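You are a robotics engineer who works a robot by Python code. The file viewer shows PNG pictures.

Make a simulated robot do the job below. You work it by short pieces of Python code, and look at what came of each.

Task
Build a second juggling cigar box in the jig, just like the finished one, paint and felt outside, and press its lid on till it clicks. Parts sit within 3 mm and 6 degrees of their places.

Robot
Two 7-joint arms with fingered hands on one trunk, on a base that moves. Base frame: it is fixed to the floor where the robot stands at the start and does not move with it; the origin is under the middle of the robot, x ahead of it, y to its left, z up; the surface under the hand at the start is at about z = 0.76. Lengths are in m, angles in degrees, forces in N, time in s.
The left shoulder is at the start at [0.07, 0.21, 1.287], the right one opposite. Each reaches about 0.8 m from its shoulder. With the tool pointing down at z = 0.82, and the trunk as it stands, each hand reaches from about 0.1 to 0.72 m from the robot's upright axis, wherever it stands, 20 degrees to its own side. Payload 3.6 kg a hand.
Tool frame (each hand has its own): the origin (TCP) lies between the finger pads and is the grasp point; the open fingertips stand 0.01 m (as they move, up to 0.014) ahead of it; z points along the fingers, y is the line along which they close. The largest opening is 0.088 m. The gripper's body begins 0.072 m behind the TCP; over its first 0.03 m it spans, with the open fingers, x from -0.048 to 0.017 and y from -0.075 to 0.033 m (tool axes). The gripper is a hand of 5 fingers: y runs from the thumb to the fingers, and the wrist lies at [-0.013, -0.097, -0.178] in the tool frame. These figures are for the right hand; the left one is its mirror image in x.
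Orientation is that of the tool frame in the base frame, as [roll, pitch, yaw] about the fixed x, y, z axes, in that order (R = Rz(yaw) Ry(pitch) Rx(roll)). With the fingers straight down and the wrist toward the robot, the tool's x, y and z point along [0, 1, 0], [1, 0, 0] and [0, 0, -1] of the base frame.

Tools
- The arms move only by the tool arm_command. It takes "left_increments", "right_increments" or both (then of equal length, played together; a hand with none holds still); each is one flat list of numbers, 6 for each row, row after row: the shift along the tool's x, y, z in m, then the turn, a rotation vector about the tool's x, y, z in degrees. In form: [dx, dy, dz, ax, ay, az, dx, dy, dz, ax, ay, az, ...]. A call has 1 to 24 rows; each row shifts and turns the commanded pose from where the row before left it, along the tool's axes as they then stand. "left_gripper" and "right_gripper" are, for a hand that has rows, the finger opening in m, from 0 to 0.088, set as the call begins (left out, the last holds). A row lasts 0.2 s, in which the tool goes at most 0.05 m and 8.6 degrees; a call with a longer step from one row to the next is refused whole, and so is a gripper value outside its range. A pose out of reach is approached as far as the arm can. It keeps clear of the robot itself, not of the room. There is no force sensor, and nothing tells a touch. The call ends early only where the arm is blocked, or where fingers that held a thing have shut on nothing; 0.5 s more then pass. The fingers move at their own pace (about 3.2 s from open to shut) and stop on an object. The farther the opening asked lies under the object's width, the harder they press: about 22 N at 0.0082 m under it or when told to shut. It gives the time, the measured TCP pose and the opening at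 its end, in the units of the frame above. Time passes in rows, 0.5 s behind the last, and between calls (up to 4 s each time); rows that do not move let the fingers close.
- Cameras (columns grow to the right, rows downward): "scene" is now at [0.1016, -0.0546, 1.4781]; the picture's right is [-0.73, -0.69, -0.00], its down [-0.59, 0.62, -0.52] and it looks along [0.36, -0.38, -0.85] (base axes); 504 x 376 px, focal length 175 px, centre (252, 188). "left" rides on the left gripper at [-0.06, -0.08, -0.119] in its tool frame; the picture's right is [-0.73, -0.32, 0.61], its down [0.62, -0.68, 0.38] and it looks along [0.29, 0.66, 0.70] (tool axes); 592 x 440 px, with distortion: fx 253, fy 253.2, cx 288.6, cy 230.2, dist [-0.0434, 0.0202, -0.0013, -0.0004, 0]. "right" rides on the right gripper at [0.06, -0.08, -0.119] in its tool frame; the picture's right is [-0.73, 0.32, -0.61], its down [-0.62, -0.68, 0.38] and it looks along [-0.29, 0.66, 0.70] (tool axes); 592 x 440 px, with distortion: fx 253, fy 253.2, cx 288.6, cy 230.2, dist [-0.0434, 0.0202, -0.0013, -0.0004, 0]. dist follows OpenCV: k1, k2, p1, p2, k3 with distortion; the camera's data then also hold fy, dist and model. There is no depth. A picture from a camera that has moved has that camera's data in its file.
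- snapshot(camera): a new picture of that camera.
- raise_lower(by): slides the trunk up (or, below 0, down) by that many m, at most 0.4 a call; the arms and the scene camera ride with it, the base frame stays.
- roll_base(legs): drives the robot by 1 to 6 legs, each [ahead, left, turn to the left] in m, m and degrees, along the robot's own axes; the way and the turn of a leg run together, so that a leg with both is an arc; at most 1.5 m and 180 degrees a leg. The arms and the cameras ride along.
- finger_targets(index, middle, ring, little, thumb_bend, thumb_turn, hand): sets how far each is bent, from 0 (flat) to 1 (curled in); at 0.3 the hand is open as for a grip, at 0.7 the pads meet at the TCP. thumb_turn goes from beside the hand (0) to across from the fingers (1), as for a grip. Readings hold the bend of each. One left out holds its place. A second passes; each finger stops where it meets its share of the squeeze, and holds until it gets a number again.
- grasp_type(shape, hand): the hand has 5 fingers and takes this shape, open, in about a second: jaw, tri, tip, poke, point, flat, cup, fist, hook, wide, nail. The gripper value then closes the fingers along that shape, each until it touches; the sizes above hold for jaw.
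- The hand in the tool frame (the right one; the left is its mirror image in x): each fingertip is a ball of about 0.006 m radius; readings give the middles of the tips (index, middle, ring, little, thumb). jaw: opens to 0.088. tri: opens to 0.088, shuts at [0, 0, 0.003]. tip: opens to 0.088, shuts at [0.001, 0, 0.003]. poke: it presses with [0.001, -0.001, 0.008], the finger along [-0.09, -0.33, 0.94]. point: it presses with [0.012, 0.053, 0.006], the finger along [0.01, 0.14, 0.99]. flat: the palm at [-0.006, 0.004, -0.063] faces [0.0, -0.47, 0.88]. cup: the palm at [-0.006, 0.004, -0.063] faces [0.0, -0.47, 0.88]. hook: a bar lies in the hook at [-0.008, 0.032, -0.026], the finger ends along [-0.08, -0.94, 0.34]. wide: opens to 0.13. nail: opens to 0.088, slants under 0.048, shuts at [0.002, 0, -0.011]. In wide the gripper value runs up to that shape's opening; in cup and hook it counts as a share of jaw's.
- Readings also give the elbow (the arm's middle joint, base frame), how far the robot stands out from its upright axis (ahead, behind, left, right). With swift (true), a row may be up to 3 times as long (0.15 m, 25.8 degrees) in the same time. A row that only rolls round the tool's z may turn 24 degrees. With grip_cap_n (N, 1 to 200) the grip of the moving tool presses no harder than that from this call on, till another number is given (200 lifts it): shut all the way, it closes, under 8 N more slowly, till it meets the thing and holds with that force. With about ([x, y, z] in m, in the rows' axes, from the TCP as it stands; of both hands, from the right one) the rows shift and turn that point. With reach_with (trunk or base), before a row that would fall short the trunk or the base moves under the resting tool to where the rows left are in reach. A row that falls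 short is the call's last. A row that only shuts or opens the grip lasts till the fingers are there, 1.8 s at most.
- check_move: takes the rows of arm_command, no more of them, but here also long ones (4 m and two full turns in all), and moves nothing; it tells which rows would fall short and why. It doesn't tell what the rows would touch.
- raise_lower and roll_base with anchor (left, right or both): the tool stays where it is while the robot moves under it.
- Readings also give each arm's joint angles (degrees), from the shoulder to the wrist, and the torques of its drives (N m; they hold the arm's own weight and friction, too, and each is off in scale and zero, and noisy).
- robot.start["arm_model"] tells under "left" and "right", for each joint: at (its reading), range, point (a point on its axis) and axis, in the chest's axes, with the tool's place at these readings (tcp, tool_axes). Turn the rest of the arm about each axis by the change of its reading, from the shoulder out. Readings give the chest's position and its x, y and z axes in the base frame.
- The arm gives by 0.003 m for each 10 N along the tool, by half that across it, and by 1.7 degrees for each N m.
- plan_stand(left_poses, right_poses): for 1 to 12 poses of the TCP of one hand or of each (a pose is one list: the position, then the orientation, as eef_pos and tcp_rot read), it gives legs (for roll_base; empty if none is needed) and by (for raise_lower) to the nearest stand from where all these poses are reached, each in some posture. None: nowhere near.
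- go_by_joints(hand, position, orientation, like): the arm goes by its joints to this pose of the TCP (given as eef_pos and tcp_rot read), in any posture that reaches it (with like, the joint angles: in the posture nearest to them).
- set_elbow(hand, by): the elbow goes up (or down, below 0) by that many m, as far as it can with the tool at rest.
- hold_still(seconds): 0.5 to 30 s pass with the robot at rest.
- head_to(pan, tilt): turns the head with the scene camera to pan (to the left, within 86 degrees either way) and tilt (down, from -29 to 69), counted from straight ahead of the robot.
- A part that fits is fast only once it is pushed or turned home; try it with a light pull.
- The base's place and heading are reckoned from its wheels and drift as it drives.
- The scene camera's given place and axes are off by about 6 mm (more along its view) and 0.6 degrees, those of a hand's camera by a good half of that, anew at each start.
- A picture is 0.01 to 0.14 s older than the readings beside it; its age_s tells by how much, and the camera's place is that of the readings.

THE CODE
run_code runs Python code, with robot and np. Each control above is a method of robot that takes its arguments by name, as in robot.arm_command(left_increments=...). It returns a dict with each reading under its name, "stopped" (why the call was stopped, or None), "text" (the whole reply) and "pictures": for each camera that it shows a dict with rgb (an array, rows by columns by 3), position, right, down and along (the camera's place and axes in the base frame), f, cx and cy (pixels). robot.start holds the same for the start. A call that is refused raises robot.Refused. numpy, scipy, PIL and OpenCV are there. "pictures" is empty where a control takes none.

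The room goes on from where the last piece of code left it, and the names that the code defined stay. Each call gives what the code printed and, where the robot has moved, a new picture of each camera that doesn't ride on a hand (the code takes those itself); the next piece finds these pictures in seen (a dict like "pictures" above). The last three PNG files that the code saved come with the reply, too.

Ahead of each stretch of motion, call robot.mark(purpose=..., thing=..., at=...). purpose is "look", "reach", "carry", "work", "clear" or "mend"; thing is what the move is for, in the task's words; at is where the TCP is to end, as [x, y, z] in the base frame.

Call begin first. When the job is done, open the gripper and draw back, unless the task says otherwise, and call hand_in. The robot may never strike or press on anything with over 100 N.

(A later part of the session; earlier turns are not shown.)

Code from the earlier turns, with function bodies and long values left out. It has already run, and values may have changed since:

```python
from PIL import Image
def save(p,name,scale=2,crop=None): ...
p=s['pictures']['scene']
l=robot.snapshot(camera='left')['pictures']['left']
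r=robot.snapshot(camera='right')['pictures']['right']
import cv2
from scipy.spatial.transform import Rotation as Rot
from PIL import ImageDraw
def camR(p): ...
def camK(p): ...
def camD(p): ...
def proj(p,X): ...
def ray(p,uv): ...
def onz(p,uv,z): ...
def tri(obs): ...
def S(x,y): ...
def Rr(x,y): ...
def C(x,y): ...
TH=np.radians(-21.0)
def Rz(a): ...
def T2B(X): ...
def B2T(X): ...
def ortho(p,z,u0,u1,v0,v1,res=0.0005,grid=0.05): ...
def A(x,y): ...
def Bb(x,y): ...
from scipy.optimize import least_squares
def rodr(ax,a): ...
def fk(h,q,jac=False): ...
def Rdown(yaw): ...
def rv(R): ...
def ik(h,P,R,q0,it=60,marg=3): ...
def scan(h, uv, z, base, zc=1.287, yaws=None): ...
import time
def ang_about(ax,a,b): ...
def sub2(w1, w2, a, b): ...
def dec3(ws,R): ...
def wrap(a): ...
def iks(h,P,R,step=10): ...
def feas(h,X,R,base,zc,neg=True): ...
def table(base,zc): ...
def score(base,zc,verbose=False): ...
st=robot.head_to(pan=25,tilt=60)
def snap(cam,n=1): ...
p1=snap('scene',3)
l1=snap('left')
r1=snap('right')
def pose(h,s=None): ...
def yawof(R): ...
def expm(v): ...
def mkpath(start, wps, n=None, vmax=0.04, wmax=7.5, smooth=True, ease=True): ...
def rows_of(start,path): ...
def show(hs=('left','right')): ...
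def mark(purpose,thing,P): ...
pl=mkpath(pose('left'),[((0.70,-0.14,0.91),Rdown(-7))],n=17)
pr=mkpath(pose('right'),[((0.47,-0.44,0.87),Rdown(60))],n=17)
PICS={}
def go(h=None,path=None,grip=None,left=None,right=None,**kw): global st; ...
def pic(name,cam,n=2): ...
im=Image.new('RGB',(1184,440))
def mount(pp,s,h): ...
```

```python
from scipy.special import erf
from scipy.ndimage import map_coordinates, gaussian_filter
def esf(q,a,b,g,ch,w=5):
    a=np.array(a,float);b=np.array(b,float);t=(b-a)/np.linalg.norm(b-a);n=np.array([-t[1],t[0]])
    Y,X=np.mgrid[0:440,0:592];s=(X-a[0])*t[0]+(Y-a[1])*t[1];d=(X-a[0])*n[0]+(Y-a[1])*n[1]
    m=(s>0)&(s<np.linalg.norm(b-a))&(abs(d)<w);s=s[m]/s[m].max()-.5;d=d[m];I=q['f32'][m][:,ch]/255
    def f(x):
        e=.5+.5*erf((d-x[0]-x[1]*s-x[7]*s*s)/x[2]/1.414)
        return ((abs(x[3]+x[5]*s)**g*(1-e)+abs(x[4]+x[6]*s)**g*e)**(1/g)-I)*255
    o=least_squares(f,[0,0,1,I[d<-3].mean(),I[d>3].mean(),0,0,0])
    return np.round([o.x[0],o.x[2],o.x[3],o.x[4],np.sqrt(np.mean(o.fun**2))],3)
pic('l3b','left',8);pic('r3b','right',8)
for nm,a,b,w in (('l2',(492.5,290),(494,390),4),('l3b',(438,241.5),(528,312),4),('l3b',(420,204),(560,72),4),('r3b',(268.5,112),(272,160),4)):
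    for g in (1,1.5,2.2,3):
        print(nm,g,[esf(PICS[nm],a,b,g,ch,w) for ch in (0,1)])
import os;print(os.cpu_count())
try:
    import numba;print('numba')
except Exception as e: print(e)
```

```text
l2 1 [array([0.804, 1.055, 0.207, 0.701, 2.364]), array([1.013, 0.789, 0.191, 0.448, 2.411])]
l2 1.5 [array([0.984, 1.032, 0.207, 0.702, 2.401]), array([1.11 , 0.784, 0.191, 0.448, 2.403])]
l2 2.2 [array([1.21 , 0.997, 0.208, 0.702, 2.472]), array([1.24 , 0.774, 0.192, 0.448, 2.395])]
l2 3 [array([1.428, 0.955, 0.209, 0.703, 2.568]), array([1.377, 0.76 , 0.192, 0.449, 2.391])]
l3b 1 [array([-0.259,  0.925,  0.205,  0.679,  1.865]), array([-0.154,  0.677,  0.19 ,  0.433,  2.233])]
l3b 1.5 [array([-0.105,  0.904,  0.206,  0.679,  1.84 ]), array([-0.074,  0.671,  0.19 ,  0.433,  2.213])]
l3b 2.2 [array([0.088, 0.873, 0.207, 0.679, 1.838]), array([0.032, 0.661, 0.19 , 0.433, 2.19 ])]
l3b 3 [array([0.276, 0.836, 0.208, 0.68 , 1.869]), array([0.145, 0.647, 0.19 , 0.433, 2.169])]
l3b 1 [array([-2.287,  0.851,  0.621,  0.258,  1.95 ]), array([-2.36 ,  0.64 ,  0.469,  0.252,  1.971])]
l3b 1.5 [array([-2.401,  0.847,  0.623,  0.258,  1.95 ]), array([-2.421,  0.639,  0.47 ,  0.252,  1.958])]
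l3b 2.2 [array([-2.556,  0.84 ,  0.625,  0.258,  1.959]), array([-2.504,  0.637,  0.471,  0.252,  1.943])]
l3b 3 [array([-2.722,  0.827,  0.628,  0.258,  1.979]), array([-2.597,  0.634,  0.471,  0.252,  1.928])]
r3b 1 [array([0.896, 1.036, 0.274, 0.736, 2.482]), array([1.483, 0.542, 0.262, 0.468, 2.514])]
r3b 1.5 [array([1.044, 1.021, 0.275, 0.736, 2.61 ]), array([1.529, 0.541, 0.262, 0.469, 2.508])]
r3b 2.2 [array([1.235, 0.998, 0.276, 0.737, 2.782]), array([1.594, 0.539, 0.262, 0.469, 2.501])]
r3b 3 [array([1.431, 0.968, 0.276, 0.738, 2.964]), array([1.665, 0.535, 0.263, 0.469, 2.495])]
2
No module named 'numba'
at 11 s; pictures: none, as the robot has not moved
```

```python
src=r'''
PAR={};PRI={}
def par(n,v,s): PAR[n]=float(v);PRI[n]=(float(v),float(s))
AX=['x','y','z','a','b','c']
def par6(n,v,s):
    for k,a,b in zip(AX,v,s): par(n+'.'+k,a,b)
def T6(g,n):
    v=[g(n+'.'+k) for k in AX];T=np.eye(4)
    T[:3,:3]=Rz(np.radians(v[5]))@expm(np.radians([v[3],v[4],0]));T[:3,3]=np.array(v[:3])/1000;return T
def to6(T):
    R=T[:3,:3];v=np.array([0,0,np.degrees(np.arctan2(R[1,0],R[0,0]))])
    o=least_squares(lambda v:rv((Rz(np.radians(v[2]))@expm(np.radians([v[0],v[1],0]))).T@R),v)
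    return np.r_[T[:3,3]*1000,o.x]
def TT(P,R): T=np.eye(4);T[:3,:3]=R;T[:3,3]=P;return T
class Geo:
    def __init__(s): s.E=[];s.B=[]
    def prism(s,poly,z0,z1,bottom=True,vert=True):
        n=len(poly);ar=sum(poly[i][0]*poly[(i+1)%n][1]-poly[i][1]*poly[(i+1)%n][0] for i in range(n));sg=1 if ar>0 else -1
        ns=[(sg*(poly[(i+1)%n][1]-poly[i][1]),-sg*(poly[(i+1)%n][0]-poly[i][0]),0) for i in range(n)]
        for i in range(n):
            a=poly[i];b=poly[(i+1)%n]
            s.E.append((*a,z1,*b,z1,*ns[i],0,0,1,1))
            s.E.append((*a,z0,*b,z0,*ns[i],0,0,-1,float(bottom)))
            s.E.append((*a,z0,*a,z1,*ns[i],*ns[i-1],float(vert)))
    def box(s,x0,x1,y0,y1,z0,z1,**k):
        s.prism([(x0,y0),(x1,y0),(x1,y1),(x0,y1)],z0,z1,**k);s.B.append((x0,x1,y0,y1,z0,z1))
    def decal(s,pts,n,closed=True,w=1):
        for i in range(len(pts)-(0 if closed else 1)): s.E.append((*pts[i],*pts[(i+1)%len(pts)],*n,*n,w))
def circ(x,y,r,n=10): 
    r=r/np.cos(np.pi/n);return [(x+r*np.cos(2*np.pi*i/n),y+r*np.sin(2*np.pi*i/n)) for i in range(n)]
def g_mat(g):
    G=Geo();G.box(g('m_x0'),g('m_x1'),g('m_y0'),g('m_y1'),-2,0,bottom=0,vert=0)
    for s in(-1,1):
        y=s*g('s_y')+g('s_yc');G.box(g('s_x0'),g('s_x1'),y-g('s_w'),y+g('s_w'),0,g('s_h'),bottom=0.3)
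        for t in(-1,1):
            a,b,w,l=g('j_a'),g('j_b'),g('j_w'),g('j_l')
            G.prism([(t*x,s*y) for x,y in[(a,b),(a-l,b),(a-l,b-w),(a-w,b-w),(a-w,b-l),(a,b-l)]],0,g('j_h'),bottom=0.3,vert=0)
    G.decal([(g('lb_x0'),g('lb_y0'),.3),(g('lb_x1'),g('lb_y0'),.3),(g('lb_x1'),g('lb_y1'),.3),(g('lb_x0'),g('lb_y1'),.3)],(0,0,1))
    for k,t in(('sp1','sp'),('sp2','sp'),('sf1','sf'),('sf2','sf')):
        x,y,a,b,h=g(k+'_x'),g('st_y'),g(t+'_a'),g(t+'_b'),g('st_h')
        G.prism([(x-a,y-b),(x+a,y-b),(x+a,y+b),(x-a,y+b)],0,h,bottom=0.5,vert=0)
        G.decal([(x-a+4,y-b+4,h),(x+a-4,y-b+4,h),(x+a-4,y+b-4,h),(x-a+4,y+b-4,h)],(0,0,1),w=0)
        G.B+=[(x-a,x-a+4,y-b,y+b,0,h),(x+a-4,x+a,y-b,y+b,0,h),(x-a,x+a,y-b,y-b+4,0,h),(x-a,x+a,y+b-4,y+b,0,h)]
    return G
def g_base(g):
    G=Geo();a,b,t,i=g('W'),g('L'),g('tb'),g('b_in')
    G.box(-a,a,-b,b,0,t,bottom=0,vert=0)
    G.E=[e[:-1]+(-1,) for e in G.E]
    G.decal([(-a+i,-b+i,t),(a-i,-b+i,t),(a-i,b-i,t),(-a+i,b-i,t)],(0,0,1))
    n=len(G.E)
    for s in(-1,1):
        for u in(-1,1): G.prism(circ(u*g('hy'),s*g('py'),2.5,8),t,t+g('ph'))
    G.E=G.E[:n]+[e[:-1]+(0,) for e in G.E[n:]]
    return G
def g_block(g):
    G=Geo();t,b,h=g('bt'),g('bl'),g('bh');g0,g1,gd=g('gy')-g('gw'),g('gy')+g('gw'),g('gd');n,k,d0,d1=g('tn'),g('tk'),g('td0'),g('td1')
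    half=[(-t,g0),(-t+gd,g0),(-t+gd,g1),(-t,g1),(-t,b),(t,b),(t,n),(t-d0,n),(t-d0,k),(t-d1,k)]
    G.prism(half+[(x,-y) for x,y in half[::-1]],0,h,bottom=0.7)
    G.B+=[(-t,t-d1,-g0,g0,0,h),(-t+gd,t-d1,-b,b,0,h)]
    for s in(-1,1):
        for x0,x1,y0,y1 in[(-t,t,g1,b),(0,t,k,b),(t-d0,t,n,b)]: G.B.append((x0,x1,min(s*y0,s*y1),max(s*y0,s*y1),0,h))
        G.decal([(x,y,h) for x,y in circ(g('hx'),s*g('hy'),g('hr'))],(0,0,1),w=1.01)
    return G
def g_pad(g):   # x=0: back of the pad, felt toward -x
    G=Geo();t,b,h=g('ft'),g('fl'),g('fh');G.box(-t,0,-b,b,0,h)
    n,k,d0,d1=g('kn'),g('kk'),g('kd0'),g('kd1')
    G.box(0,d0,-n,n,g('kz0'),g('kz1'));G.box(d0,d1,-k,k,g('kz0'),g('kz1'))
    return G
def g_panel(g): # paint toward -x
    G=Geo();t,b,h=g('pt'),g('pl'),g('pnh');G.box(-t,t,-b,b,0,h);x=-t-0.2
    for s in(-1,1): G.decal([(x,s*g('pr'),0),(x,s*g('pr'),h)],(-1,0,0),closed=False)
    for a,c in((g('pd_a'),g('pd_b')),(g('pe_a'),g('pe_b'))): G.decal([(x,a,h/2),(x,0,h/2+c),(x,-a,h/2),(x,0,h/2-c)],(-1,0,0))
    return G
def g_lid(g,fin=False):  # z=0: top face
    G=Geo();a,b=g('lW'),g('lL');G.box(-a,a,-b,b,-g('lt'),0,bottom=0.5,vert=0)
    for a_,c in((g('ld_a'),g('ld_b')),(g('le_a'),g('le_b'))): G.decal([(a_,0,.2),(0,c,.2),(-a_,0,.2),(0,-c,.2)],(0,0,1))
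    if fin: G.B.append((-a,a,-b,b,-52,-1))
    return G
GEO={'mat':g_mat,'base':g_base,'blk':g_block,'pad':g_pad,'pan':g_panel,'lid':g_lid,'fin':lambda g:g_lid(g,True)}
def kind(o): return 'base' if o.startswith('base') else o[:3]
def camT(q,g=None):
    g=g or PAR.get
    T=TT(B2T(q['position']),Rz(TH).T@camR(q).T)
    if q.get('old'): T=T6(g,'odo')@T
    return T@T6(g,'J'+q['name'])@T6(g,'M'+q['cam'])
def pc(q,Xc):
    x=Xc[:,0]/Xc[:,2];y=Xc[:,1]/Xc[:,2];k1,k2,p1,p2,k3=camD(q);r2=x*x+y*y;rad=1+k1*r2+k2*r2**2
    return np.c_[q['f']*(x*rad+2*p1*x*y+p2*(r2+2*x*x))+q['cx']-0.5*0,q.get('fy',q['f'])*(y*rad+p1*(r2+2*y*y)+2*p2*x*y)+q['cy']]
def ap(T,X): return np.atleast_2d(X)@T[:3,:3].T+T[:3,3]
def prj(q,X,g=None):
    g=g or PAR.get
    return pc(q,ap(np.linalg.inv(camT(q,g)),X))+[g('du'+q['cam']),g('dv'+q['cam'])]
POLY={'left':[(0,422),(60,425),(145,455),(190,425),(300,390),(385,355),(430,358),(470,380),(530,400),(530,480),(525,525),(552,590),(560,660),(520,674),(490,662),(385,602),(330,672),(272,742),(245,842),(222,880),(0,880)],
'right':[(1184,436),(1110,445),(1045,472),(990,440),(860,398),(770,360),(720,362),(680,382),(620,408),(620,480),(630,530),(598,600),(590,672),(640,692),(745,630),(790,702),(840,744),(900,795),(940,880),(1184,880)]}
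KN={'left':[(500,410),(480,450),(470,470),(460,480),(540,628)],'right':[(650,420),(670,460),(680,480),(690,490),(610,645)]}
def handmask(q):
    m=np.zeros(q['rgb'].shape[:2],np.uint8);h=q['cam']
    if h in POLY:
        cv2.fillPoly(m,[np.int32(np.array(POLY[h])/2)],1)
        uv=pc(q,ap(np.linalg.inv(MNT[h]@T6(PAR.get,'M'+h)),np.array(q['st'][h+'_fingertips'])))
        for a,b,w in zip(uv,KN[h],(22,22,22,22,28)): cv2.line(m,tuple(int(x) for x in a),(b[0]//2,b[1]//2),1,w)
        a=(uv[4]+np.array(KN[h][4])/2)/2;cv2.line(m,tuple(int(x) for x in a),(KN[h][4][0]//2,KN[h][4][1]//2),1,38)
    for pl in q.get('masks',[]): cv2.fillPoly(m,[np.int32(pl)],1)
    return cv2.dilate(m,np.ones((7,7),np.uint8))
def samples(q,step=2.0):
    g=PAR.get;C=camT(q)[:3,3];H,W=q['rgb'].shape[:2];hm=handmask(q)
    obs={o:(GEO[kind(o)](g),T6(g,o)) for o in q['objs']};out={}
    for o,(G,T) in obs.items():
        E=np.array(G.E);A=ap(T,E[:,0:3]/1000);B=ap(T,E[:,3:6]/1000);Ci=np.linalg.inv(camT(q))
        dist=np.minimum(np.linalg.norm((A+B)/2-C,axis=1),np.minimum(np.linalg.norm(A-C,axis=1),np.linalg.norm(B-C,axis=1)))
        Lp=np.linalg.norm(A-B,axis=1)/dist*q['f']*1.3
        ok=(ap(Ci,A)[:,2]>.02)&(ap(Ci,B)[:,2]>.02)
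        Lp[ok]=np.minimum(Lp[ok],np.linalg.norm(prj(q,A[ok])-prj(q,B[ok]),axis=1)) if ok.any() else Lp[ok]
        ns=np.maximum(1,(Lp/step).astype(int));ei=np.repeat(np.arange(len(E)),ns);t=np.concatenate([(np.arange(n)+.5)/n for n in ns])
        X=A[ei]+(B-A)[ei]*t[:,None];Xc=ap(Ci,X);uv=prj(q,X)
        V=(C-X)@T[:3,:3];f1=(V*E[ei,6:9]).sum(1)>0;f2=(V*E[ei,9:12]).sum(1)>0
        k=(f1|f2)&(Xc[:,2]>.02)&(np.hypot(Xc[:,0],Xc[:,1])<1.7*Xc[:,2])&(uv[:,0]>4)&(uv[:,0]<W-5)&(uv[:,1]>4)&(uv[:,1]<H-5)
        k[k]=hm[uv[k,1].astype(int),uv[k,0].astype(int)]==0
        ei,t,X,uv=ei[k],t[k],X[k],uv[k]
        if not len(t): continue
        vis=np.ones(len(t),bool)
        for o2,(G2,T2) in obs.items():
            Ti=np.linalg.inv(T2);c=ap(Ti,C)[0]*1000;D=ap(Ti,X)*1000-c;D[abs(D)<1e-9]=1e-9
            for b in G2.B:
                lo=(np.array(b[0::2])+.05-c)/D;hi=(np.array(b[1::2])-.05-c)/D
                t0=np.minimum(lo,hi).max(1);t1=np.maximum(lo,hi).min(1);vis&=~((t0<t1)&(t0<1)&(t1>0))
        ei,t,X,uv=ei[vis],t[vis],X[vis],uv[vis]
        if not len(t): continue
        d=prj(q,X+(B-A)[ei]*1e-3)-uv;d/=np.linalg.norm(d,axis=1)[:,None]+1e-12
        out[o]=dict(ei=ei,t=t,uv=uv,d=d,n=np.c_[-d[:,1],d[:,0]],w=E[ei,12])
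    return out
from scipy.spatial import cKDTree
def measure(q,rad=2.0,sep=2.2,only=None):
    if 'ycc' not in q:
        y=cv2.cvtColor((q.get('f32',q['rgb'])).astype(np.float32),cv2.COLOR_RGB2YCrCb)
        from scipy.ndimage import spline_filter
        q['ycc']=[spline_filter(y[...,i].astype(float)) for i in range(3)]
    S_=samples(q);out={}
    if not S_: q['obs']={};return
    dn=samples(q,0.8)
    allu=np.concatenate([s['uv'][s['w']>=0] for s in dn.values()]);allid=np.concatenate([s['ei'][s['w']>=0]+1000*q['objs'].index(o) for o,s in dn.items()]);tree=cKDTree(allu)
    ss=np.arange(-rad-2,rad+2.01,0.25)
    for o,s in S_.items():
        if (only and o not in only) or o in q.get('skip',[]): continue
        k=s['w']>0
        for i,nb in enumerate(tree.query_ball_point(s['uv'],sep)):
            if k[i] and s['w'][i]!=1.01 and (allid[nb]!=s['ei'][i]+1000*q['objs'].index(o)).any(): k[i]=False
        if k.sum()<3: continue
        s={a:b[k] for a,b in s.items()}
        Pn=s['uv'][:,None,None,:]+ss[None,:,None,None]*s['n'][:,None,None,:]+np.array([-.8,0,.8])[None,None,:,None]*s['d'][:,None,None,:]
        pr=[map_coordinates(c,[Pn[...,1],Pn[...,0]],order=3,prefilter=False,mode='nearest').mean(2) for c in q['ycc']]
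        gr=[gaussian_filter(x,(0,1.8),order=(0,1),mode='nearest')*4 for x in pr]
        M=np.sqrt(gr[0]**2+0.7*(gr[1]**2+gr[2]**2))
        pk=np.zeros_like(M,bool);pk[:,1:-1]=(M[:,1:-1]>M[:,:-2])&(M[:,1:-1]>=M[:,2:]);pk[:,abs(ss)>rad]=False
        j=(M*pk*np.exp(-.5*(ss/rad*1.3)**2)).argmax(1);i=np.arange(len(j));j=np.clip(j,6,len(ss)-7)
        a,b,c=M[i,j-1],M[i,j],M[i,j+1];off=ss[j]+0.25*0.5*(a-c)/(a-2*b+c-1e-9)
        ok=pk[i,j]&(b>2.5)
        s['m']=s['uv']+off[:,None]*s['n'];s['w']=s['w']*np.minimum(1,b/12)
        s['con']=(pr[0][i,j+6]-pr[0][i,j-6])/(pr[0][i,j+6]+pr[0][i,j-6]+1)
        s={a:b[ok] for a,b in s.items()}
        if ok.sum()<3: continue
        cnt=np.bincount(s['ei'])[s['ei']];s['w']=s['w']/np.sqrt(1+cnt/8.)*q.get('wt',1)
        out[o]=s
    q['obs']=out
def resid(q,o,g,E=None):
    s=q['obs'][o]
    if E is None: E=np.array(GEO[kind(o)](g).E)
    X=(E[s['ei'],0:3]+(E[s['ei'],3:6]-E[s['ei'],0:3])*s['t'][:,None])/1000
    return ((prj(q,ap(T6(g,o),X),g)-s['m'])*s['n']).sum(1)+g('bias')*s['con']
EXTRA=[]
def solve(qs,free=None,it=3,c=0.4,sig=0.25):
    names=[n for n in PAR if PRI[n][1]>0 and (free is None or free(n))];ix={n:i for i,n in enumerate(names)};N=len(names)
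    for _ in range(it):
        Hh=np.diag([1/PRI[n][1]**2 for n in names]);b=np.array([(PAR[n]-PRI[n][0])/PRI[n][1]**2 for n in names])
        GC={}
        for kd in {kind(o) for q in qs for o in q['obs']}:
            used=set();E=np.array(GEO[kd](lambda n:(used.add(n),PAR[n])[1]).E)
            GC[kd]=(E,{n:np.array(GEO[kd](lambda m:PAR[m]+(1e-3 if m==n else 0)).E) for n in used if n in ix})
        for q in qs:
            for o,s in q['obs'].items():
                E,dE=GC[kind(o)];used=set();r0=resid(q,o,lambda n:(used.add(n),PAR[n])[1],E);s['r']=r0
                us=[n for n in used if n in ix];cols=[(resid(q,o,lambda m:PAR[m]+(1e-3 if m==n else 0),E)-r0)/1e-3 for n in us]
                for n,E2 in dE.items(): us.append(n);cols.append((resid(q,o,PAR.get,E2)-r0)/1e-3)
                if not us: continue
                J=np.array(cols).T;w=(s['w']/sig)**2/(1+(r0/c)**2);I=[ix[n] for n in us]
                Hh[np.ix_(I,I)]+=J.T@(J*w[:,None]);b[I]+=J.T@(w*r0)
        for f in EXTRA:
            used=set();r0=np.atleast_1d(f(lambda n:(used.add(n),PAR[n])[1]));us=[n for n in used if n in ix]
            if not us: continue
            J=np.array([(np.atleast_1d(f(lambda m:PAR[m]+(1e-3 if m==n else 0)))-r0)/1e-3 for n in us]).T;I=[ix[n] for n in us]
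            Hh[np.ix_(I,I)]+=J.T@J;b[I]+=J.T@r0
        dx=-np.linalg.solve(Hh,b)
        for n,d in zip(names,dx): PAR[n]+=d
    global SD,COV
    COV=(names,np.linalg.inv(Hh));SD=dict(zip(names,np.sqrt(np.diag(COV[1]))))
def fit(ns,free=None,rads=(3,2,1.5),only=None,it=3):
    qs=[PICS[n] for n in ns]
    for rad in rads:
        for q in qs: measure(q,rad,only=only)
        solve(qs,free,it=it,c=max(0.3,rad/5))
def rep(ns):
    for n in ns: print(n,' '.join('%s:%d/%.2f'%(o,len(s['r']),1.48*np.median(abs(s['r']))) for o,s in PICS[n]['obs'].items() if 'r' in s))
def v6(n): return np.array([PAR[n+'.'+k] for k in AX])
def p6(*ns):
    for n in ns: print('%8s'%n,np.round(v6(n),2),'+-',np.round([SD.get(n+'.'+k,0) for k in AX],2))
def overlay(n,fn,scale=2,crop=None,meas=False,gam=1.0):
    q=PICS[n];H,W=q['rgb'].shape[:2];crop=crop or (0,0,W,H)
    im=Image.fromarray((255*(q['rgb']/255.)**gam).astype(np.uint8)).crop(crop);im=im.resize((int(im.width*scale),int(im.height*scale)),Image.BICUBIC);d=ImageDraw.Draw(im)
    f=lambda uv:((uv[0]+.5-crop[0])*scale-.5,(uv[1]+.5-crop[1])*scale-.5)
    for o,s in samples(q,3./scale).items():
        for uv in s['uv']: d.point(f(uv),fill='cyan')
    if meas:
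        for o,s in q['obs'].items():
            for uv,r_ in zip(s['m'],s.get('r',np.zeros(len(s['m'])))):
                x,y=f(uv);d.rectangle([x-.6,y-.6,x+.6,y+.6],fill='yellow' if abs(r_)<.5 else 'magenta')
    if fn: im.save(fn)
    return im
def reg(name,objs,js=(0.4,0.06)):
    q=PICS[name];q['objs']=list(objs);par6('J'+name,[0]*6,[js[0]]*3+[js[1]]*3);return q
'''
open('ba.py','w').write(src);exec(src)
MNT={}
for h,lst in (('left',[(l,robot.start),(l1,l1['st']),(PICS['l2'],PICS['l2']['st']),(PICS['l3'],st)]),('right',[(r,robot.start),(r1,l1['st']),(PICS['r2'],PICS['r2']['st']),(PICS['r3'],st)])):
    ms=[mount(a,b,h) for a,b in lst];MNT[h]=TT(np.mean([m[0] for m in ms],0),expm(np.mean([rv(m[1]) for m in ms],0)))
l2,l3,r2,r3=[PICS[k] for k in('l2','l3b','r2','r3b')]
def D(x,y): return (160+(x+.5)/7-.5,25+(y+.5)/7-.5)
for n,ob in [('base NR',[(r3,D(182,835)),(r2,(752-592,68))]),('base FR',[(r3,D(797,1065)),(r2,(826-592,91))]),('stick2 far R',[(l3,(434,239)),(l2,(375,302))]),('stick2 near R',[(l3,(533.5,316)),(l2,(433,373))]),('blkA corner',[(l3,(381,238)),(l2,(334,302))]),('pan1 R top',[(r3,(209,355)),(r2,(823-592,189))])]:
    X,e=tri(ob);print(n,B2T(X),e)
```

```text
base NR [ 0.4262 -0.2799  0.7805] [array([-1.1, -2. ]), array([1.2, 1.6])]
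base FR [ 0.5371 -0.2824  0.7816] [array([0.5, 0.4]), array([-0.5, -0.3])]
stick2 far R [ 0.7193 -0.229   0.7718] [array([0.4, 0.3]), array([-0.3, -0.3])]
stick2 near R [ 0.628  -0.2281  0.7814] [array([-0.9, -0.8]), array([0.5, 0.7])]
blkA corner [ 0.7443 -0.1942  0.7976] [array([1.1, 0.7]), array([-0.8, -0.6])]
pan1 R top [ 0.4478 -0.4793  0.8121] [array([-0.7, -0.3]), array([0.5, 0.1])]
at 11 s; pictures: none, as the robot has not moved
```

```python
for k,v,s in [('m_x0',-84,5),('m_x1',270,5),('m_y0',-311,5),('m_y1',311,5),('s_y',40,2),('s_yc',0,1),('s_x0',135,4),('s_x1',229,4),('s_w',5,1),('s_h',10,2),
 ('j_a',71,2),('j_b',102,2),('j_w',12,1),('j_l',38,3),('j_h',3,1),('lb_x0',105,4),('lb_x1',127,4),('lb_y0',153,5),('lb_y1',255,5),
 ('sp1_x',-38,3),('sp2_x',38,3),('sf1_x',139,3),('sf2_x',220,3),('st_y',-220,3),('sp_a',7,2),('sp_b',76,3),('sf_a',11,2),('sf_b',61,3),('st_h',8,2),
 ('W',58,2),('L',89,2),('tb',5,1),('b_in',1,.5),('hy',31.5,1),('py',75,2),('ph',10,0),
 ('bt',10,1),('bl',58,2),('bh',40,3),('gy',51.5,1),('gw',2.5,.5),('gd',5.5,1),('tn',8,1),('tk',14,1),('td0',3,1),('td1',7.5,1),('hx',0,1),('hr',3,.5),
 ('ft',4,1),('fl',55,2),('fh',39,3),('kn',7,1),('kk',13,1),('kd0',4,1),('kd1',7,1),('kz0',0,0),('kz1',39,3),
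 ('pt',2,1),('pl',70,2),('pnh',40,3),('pr',64,2),('pd_a',36,4),('pd_b',14,3),('pe_a',14,3),('pe_b',6,2),
 ('lW',58,2),('lL',89,2),('lt',5,1),('ld_a',39,3),('ld_b',51,3),('le_a',15,3),('le_b',20,3),('bias',0,0.5)]: par(k,v,s)
Z0=766
par6('mat',[486,-188,Z0,0,0,0.3],[10,10,10,0,0,2])
PL=[8,8,5,0,0,4]
par6('base',[486,-188,Z0,0,0,0.3],PL)
par6('blkA',[735,-139,Z0,0,0,-7],PL);par6('blkB',[629.5,-283.5,Z0,0,0,39.8],PL)
for k,u in(('pad1',627),('pad2',709)): par6(k,[u,-406,Z0,0,0,0.3],[8,8,5,0,2,2])
for k,u in(('pan1',448),('pan2',524)): par6(k,[u,-408,Z0,0,0,0.3],[8,8,5,0,2,2])
par6('lid',[517,28,Z0+15,0,0,0.3],PL);par6('fin',[680,17,Z0+50,0,0,0.3],PL)
for c in('left','right'): par6('M'+c,[0]*6,[3,3,4,.4,.4,.4]);par('du'+c,0,.5);par('dv'+c,0,.5)
par6('Mscene',[0]*6,[6,6,9,.7,.7,.7]);par('duscene',-.5,.3);par('dvscene',-.5,.3)
par6('odo',[0]*6,[10,10,0,0,0,1.5])
for n,pp,c in(('s0',p,'scene'),('l0',l,'left'),('r0',r,'right')):
    q=dict(pp);q.update(name=n,cam=c,old=True,st=robot.start);PICS[n]=q
p1.update(name='s1',st=l1['st']);PICS['s1']=p1
ALL=['mat','base','blkA','blkB','pad1','pad2','pan1','pan2','lid','fin']
NS=['s0','l0','r0','s1','l1','l2','l3b','r2','r3b']
for n in NS: reg(n,ALL)
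def sheet(ns,fn,scale=1,cols=2,**k):
    ims=[overlay(n,None,scale,**k) for n in ns];w,h=ims[0].size
    im=Image.new('RGB',(w*cols,h*((len(ims)+cols-1)//cols)))
    for i,x in enumerate(ims): im.paste(x,(w*(i%cols),h*(i//cols)))
    im.save(fn)
overlay('l2','a.png',3,(250,100,592,440));overlay('r3b','b.png',3,(100,0,450,410));overlay('r0','c.png',3,(0,0,330,340))
```

```text
at 11 s; pictures: a.png, b.png, c.png
```

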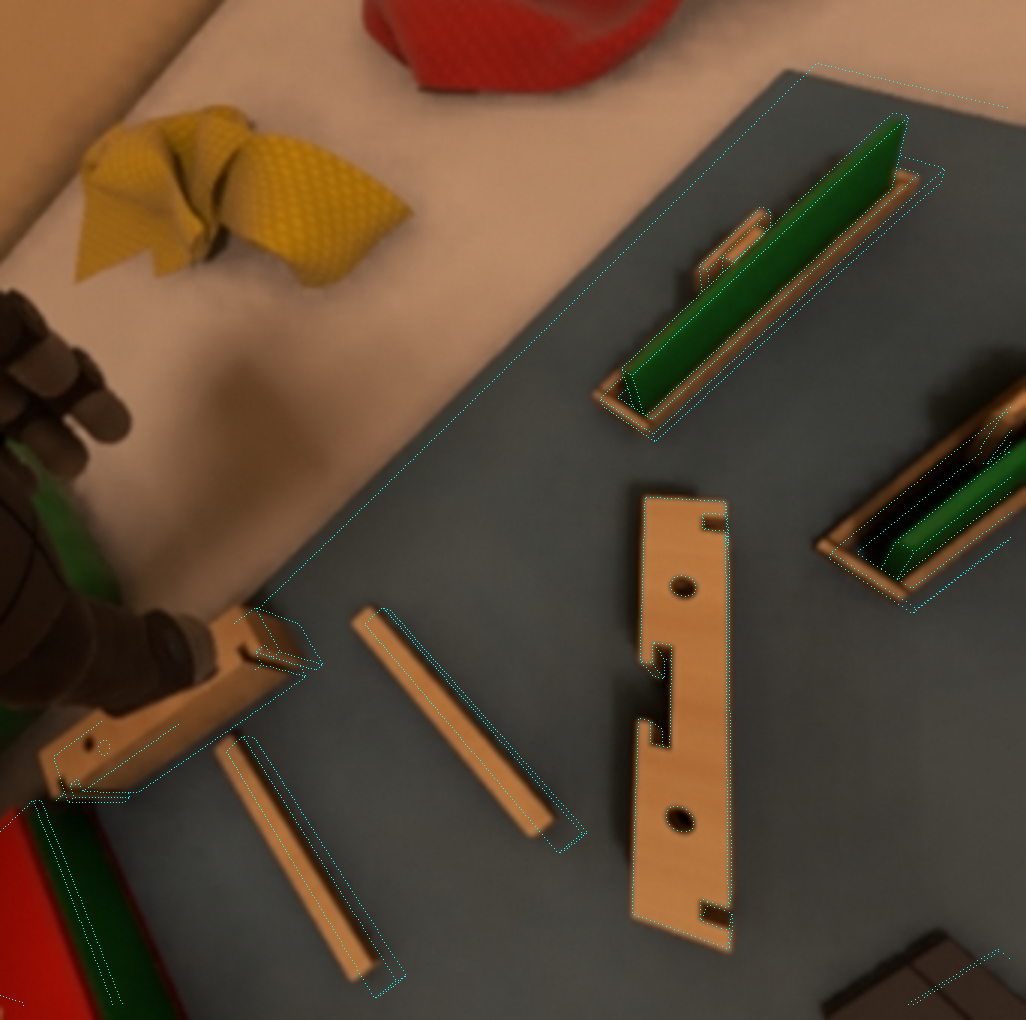

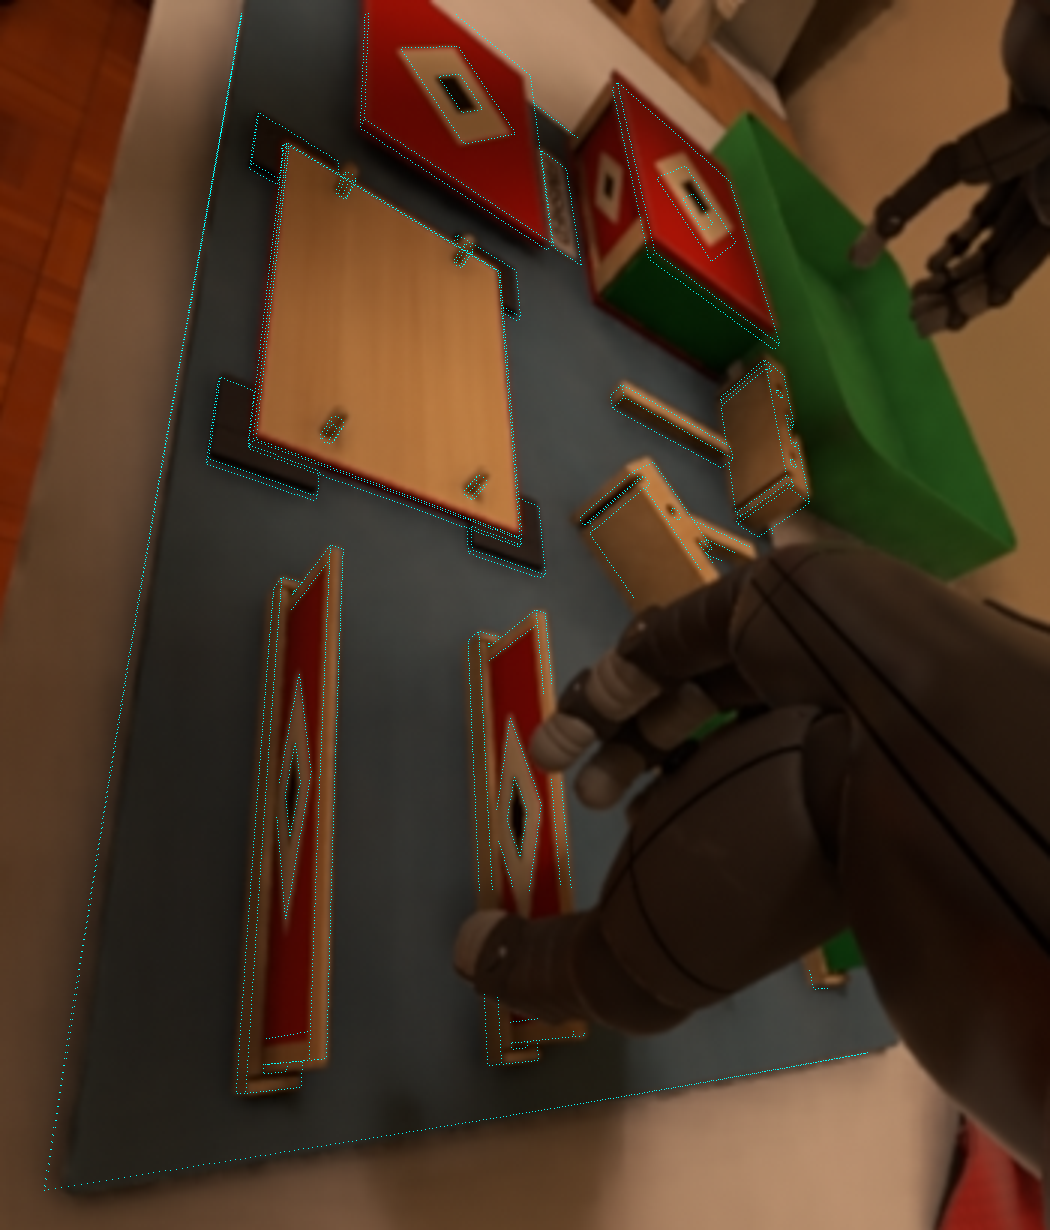

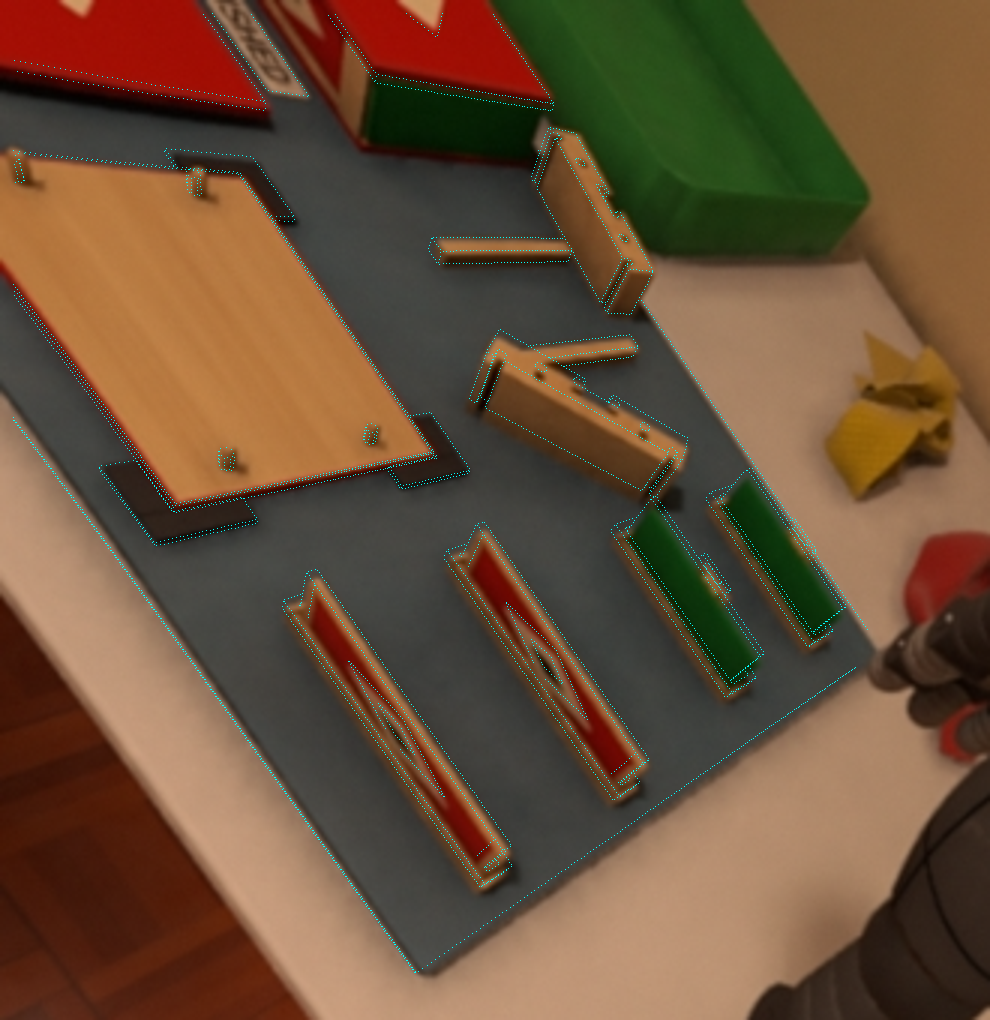

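```python
EXTRA.clear()
EXTRA.append(lambda g:np.array([(g(o+'.z')-g('mat.z'))/0.1 for o in('base','blkA','blkB','pad1','pad2','pan1','pan2')]))
EXTRA.append(lambda g:np.array([(g('pnh')-g('bh'))/1.5,(g('kz1')-g('fh'))/1]))
t0=time.time()
fit(NS,lambda n:('.' in n and n[0]!='J'),rads=(7,6,5,4),it=2)
print(time.time()-t0)
fit(NS,lambda n:n!='bias',rads=(4,3,3,2,2),it=2)
rep(NS);p6('Mleft','Mright','Mscene','odo',*ALL,*['J'+n for n in NS])
def dims(): print({k:round(v,2) for k,v in PAR.items() if '.' not in k})
PAR={k:float(v) for k,v in PAR.items()};dims()
overlay('l2','a.png',3,(250,100,592,440),1);overlay('r3b','b.png',3,(100,0,450,410),1);overlay('r0','c.png',3,(0,0,330,340),1)
```

```text
6.803836107254028
s0 mat:58/0.12 base:28/0.10 blkA:24/1.26 blkB:27/0.12 lid:32/0.17 fin:35/0.28
l0 mat:201/0.11 blkA:17/0.11 lid:201/0.13 fin:199/0.18
r0 mat:553/0.42 base:141/0.15 blkA:80/0.20 blkB:115/0.15 pan1:114/0.19 pan2:108/0.29 lid:70/0.17 fin:72/0.23
s1 mat:88/0.19 base:39/0.11 blkA:28/0.23 blkB:35/0.27 lid:27/0.17 fin:38/0.20
l1 mat:151/0.15 blkA:74/0.16 blkB:64/0.26 pad1:46/1.03 pad2:32/0.61 pan2:7/1.58
l2 mat:473/0.11 blkA:120/0.16 blkB:108/0.13 pad1:34/0.73 pad2:70/0.44 fin:138/0.22
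l3b mat:284/0.11 blkA:138/0.23 blkB:81/0.09 pad2:30/0.21 fin:250/0.21
r2 mat:303/0.45 base:102/0.23 blkA:51/0.31 blkB:103/0.21 pan1:152/0.42 pan2:126/0.59 fin:43/0.22
r3b mat:510/0.43 base:148/0.15 blkA:59/0.32 blkB:72/0.19 pan1:242/0.28 pan2:130/0.47 lid:139/0.30 fin:166/0.30
   Mleft [ 3.95  3.63 -4.74 -0.23 -0.06 -0.35] +- [1.23 1.18 1.16 0.08 0.08 0.08]
  Mright [-1.96 -1.41  4.25  0.38  0.24 -0.21] +- [1.09 0.94 1.17 0.08 0.08 0.08]
  Mscene [ 1.24  1.25  5.89  0.29 -0.1  -0.21] +- [1.93 1.99 1.54 0.14 0.14 0.11]
     odo [-6.19 -1.75  0.    0.    0.    0.67] +- [0.58 0.68 0.   0.   0.   0.05]
     mat [ 485.22 -187.36  767.12    0.      0.      0.87] +- [0.96 1.   1.35 0.   0.   0.11]
    base [ 485.36 -187.07  767.12    0.      0.      0.83] +- [0.94 1.01 1.36 0.   0.   0.13]
    blkA [ 730.63 -135.35  767.17    0.      0.     -6.39] +- [1.18 1.32 1.36 0.   0.   0.12]
    blkB [ 621.62 -284.05  767.17    0.      0.     40.3 ] +- [0.99 1.11 1.35 0.   0.   0.12]
    pad1 [ 620.79 -413.06  767.12    0.     -2.46   -1.52] +- [1.08 1.38 1.36 0.   0.64 0.2 ]
    pad2 [ 701.71 -402.66  767.11    0.     -0.12    0.33] +- [1.19 1.33 1.36 0.   0.7  0.17]
    pan1 [ 450.55 -406.94  767.11    0.     -3.37    0.89] +- [0.84 0.89 1.35 0.   0.23 0.12]
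    pan2 [ 526.09 -405.81  767.16    0.     -4.67    0.7 ] +- [0.92 0.98 1.36 0.   0.38 0.14]
     lid [514.7   27.42 779.86   0.     0.     1.06] +- [1.16 1.16 1.36 0.   0.   0.14]
     fin [671.97  20.72 821.87   0.     0.     0.98] +- [1.26 1.33 1.35 0.   0.   0.13]
     Js0 [-0.08 -0.06  0.15  0.01  0.01 -0.01] +- [0.39 0.39 0.38 0.05 0.05 0.05]
     Jl0 [ 0.01  0.02 -0.43  0.01  0.05 -0.06] +- [0.37 0.38 0.36 0.05 0.05 0.05]
     Jr0 [ 0.06 -0.28 -0.1   0.02  0.02  0.05] +- [0.36 0.37 0.35 0.04 0.05 0.04]
     Js1 [ 0.08  0.06 -0.14 -0.   -0.01  0.01] +- [0.39 0.39 0.38 0.05 0.05 0.05]
     Jl1 [ 0.32 -0.19 -0.15  0.   -0.01  0.04] +- [0.35 0.36 0.35 0.05 0.05 0.04]
     Jl2 [-0.87  0.04 -0.58  0.01 -0.   -0.03] +- [0.28 0.29 0.26 0.04 0.04 0.04]
    Jl3b [ 0.61  0.19  1.11 -0.03 -0.04  0.04] +- [0.28 0.31 0.29 0.05 0.04 0.04]
     Jr2 [-0.57  0.27 -0.07  0.02 -0.03 -0.03] +- [0.31 0.31 0.32 0.04 0.04 0.04]
    Jr3b [ 0.48 -0.02  0.21 -0.04  0.02 -0.02] +- [0.32 0.32 0.33 0.04 0.04 0.04]
{'m_x0': -84.03, 'm_x1': 269.17, 'm_y0': -309.31, 'm_y1': 309.66, 's_y': 39.89, 's_yc': 0.23, 's_x0': 135.3, 's_x1': 224.79, 's_w': 5.08, 's_h': 11.79, 'j_a': 69.31, 'j_b': 99.44, 'j_w': 12.0, 'j_l': 36.86, 'j_h': 4.8, 'lb_x0': 104.74, 'lb_x1': 125.65, 'lb_y0': 155.03, 'lb_y1': 255.44, 'sp1_x': -37.74, 'sp2_x': 38.12, 'sf1_x': 136.08, 'sf2_x': 216.04, 'st_y': -219.34, 'sp_a': 5.02, 'sp_b': 73.09, 'sf_a': 9.5, 'sf_b': 58.76, 'st_h': 9.87, 'W': 57.22, 'L': 87.57, 'tb': 5.82, 'b_in': 1.14, 'hy': 31.04, 'py': 75.0, 'ph': 10.0, 'bt': 10.18, 'bl': 57.62, 'bh': 42.84, 'gy': 50.64, 'gw': 2.1, 'gd': 5.8, 'tn': 7.84, 'tk': 12.96, 'td0': 2.95, 'td1': 7.77, 'hx': -0.03, 'hr': 2.87, 'ft': 3.3, 'fl': 56.93, 'fh': 39.16, 'kn': 8.23, 'kk': 13.0, 'kd0': 5.33, 'kd1': 7.0, 'kz0': 0.0, 'kz1': 39.14, 'pt':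 2.33, 'pl': 68.79, 'pnh': 40.76, 'pr': 62.96, 'pd_a': 40.25, 'pd_b': 15.79, 'pe_a': 13.77, 'pe_b': 4.89, 'lW': 57.19, 'lL': 87.61, 'lt': 4.93, 'ld_a': 38.32, 'ld_b': 50.14, 'le_a': 14.39, 'le_b': 19.17, 'bias': 0.0, 'duleft': -0.27, 'dvleft': -0.21, 'duright': -0.6, 'dvright': -0.68, 'duscene': -0.5, 'dvscene': -0.53}
at 11 s; pictures: a.png, b.png, c.png
```

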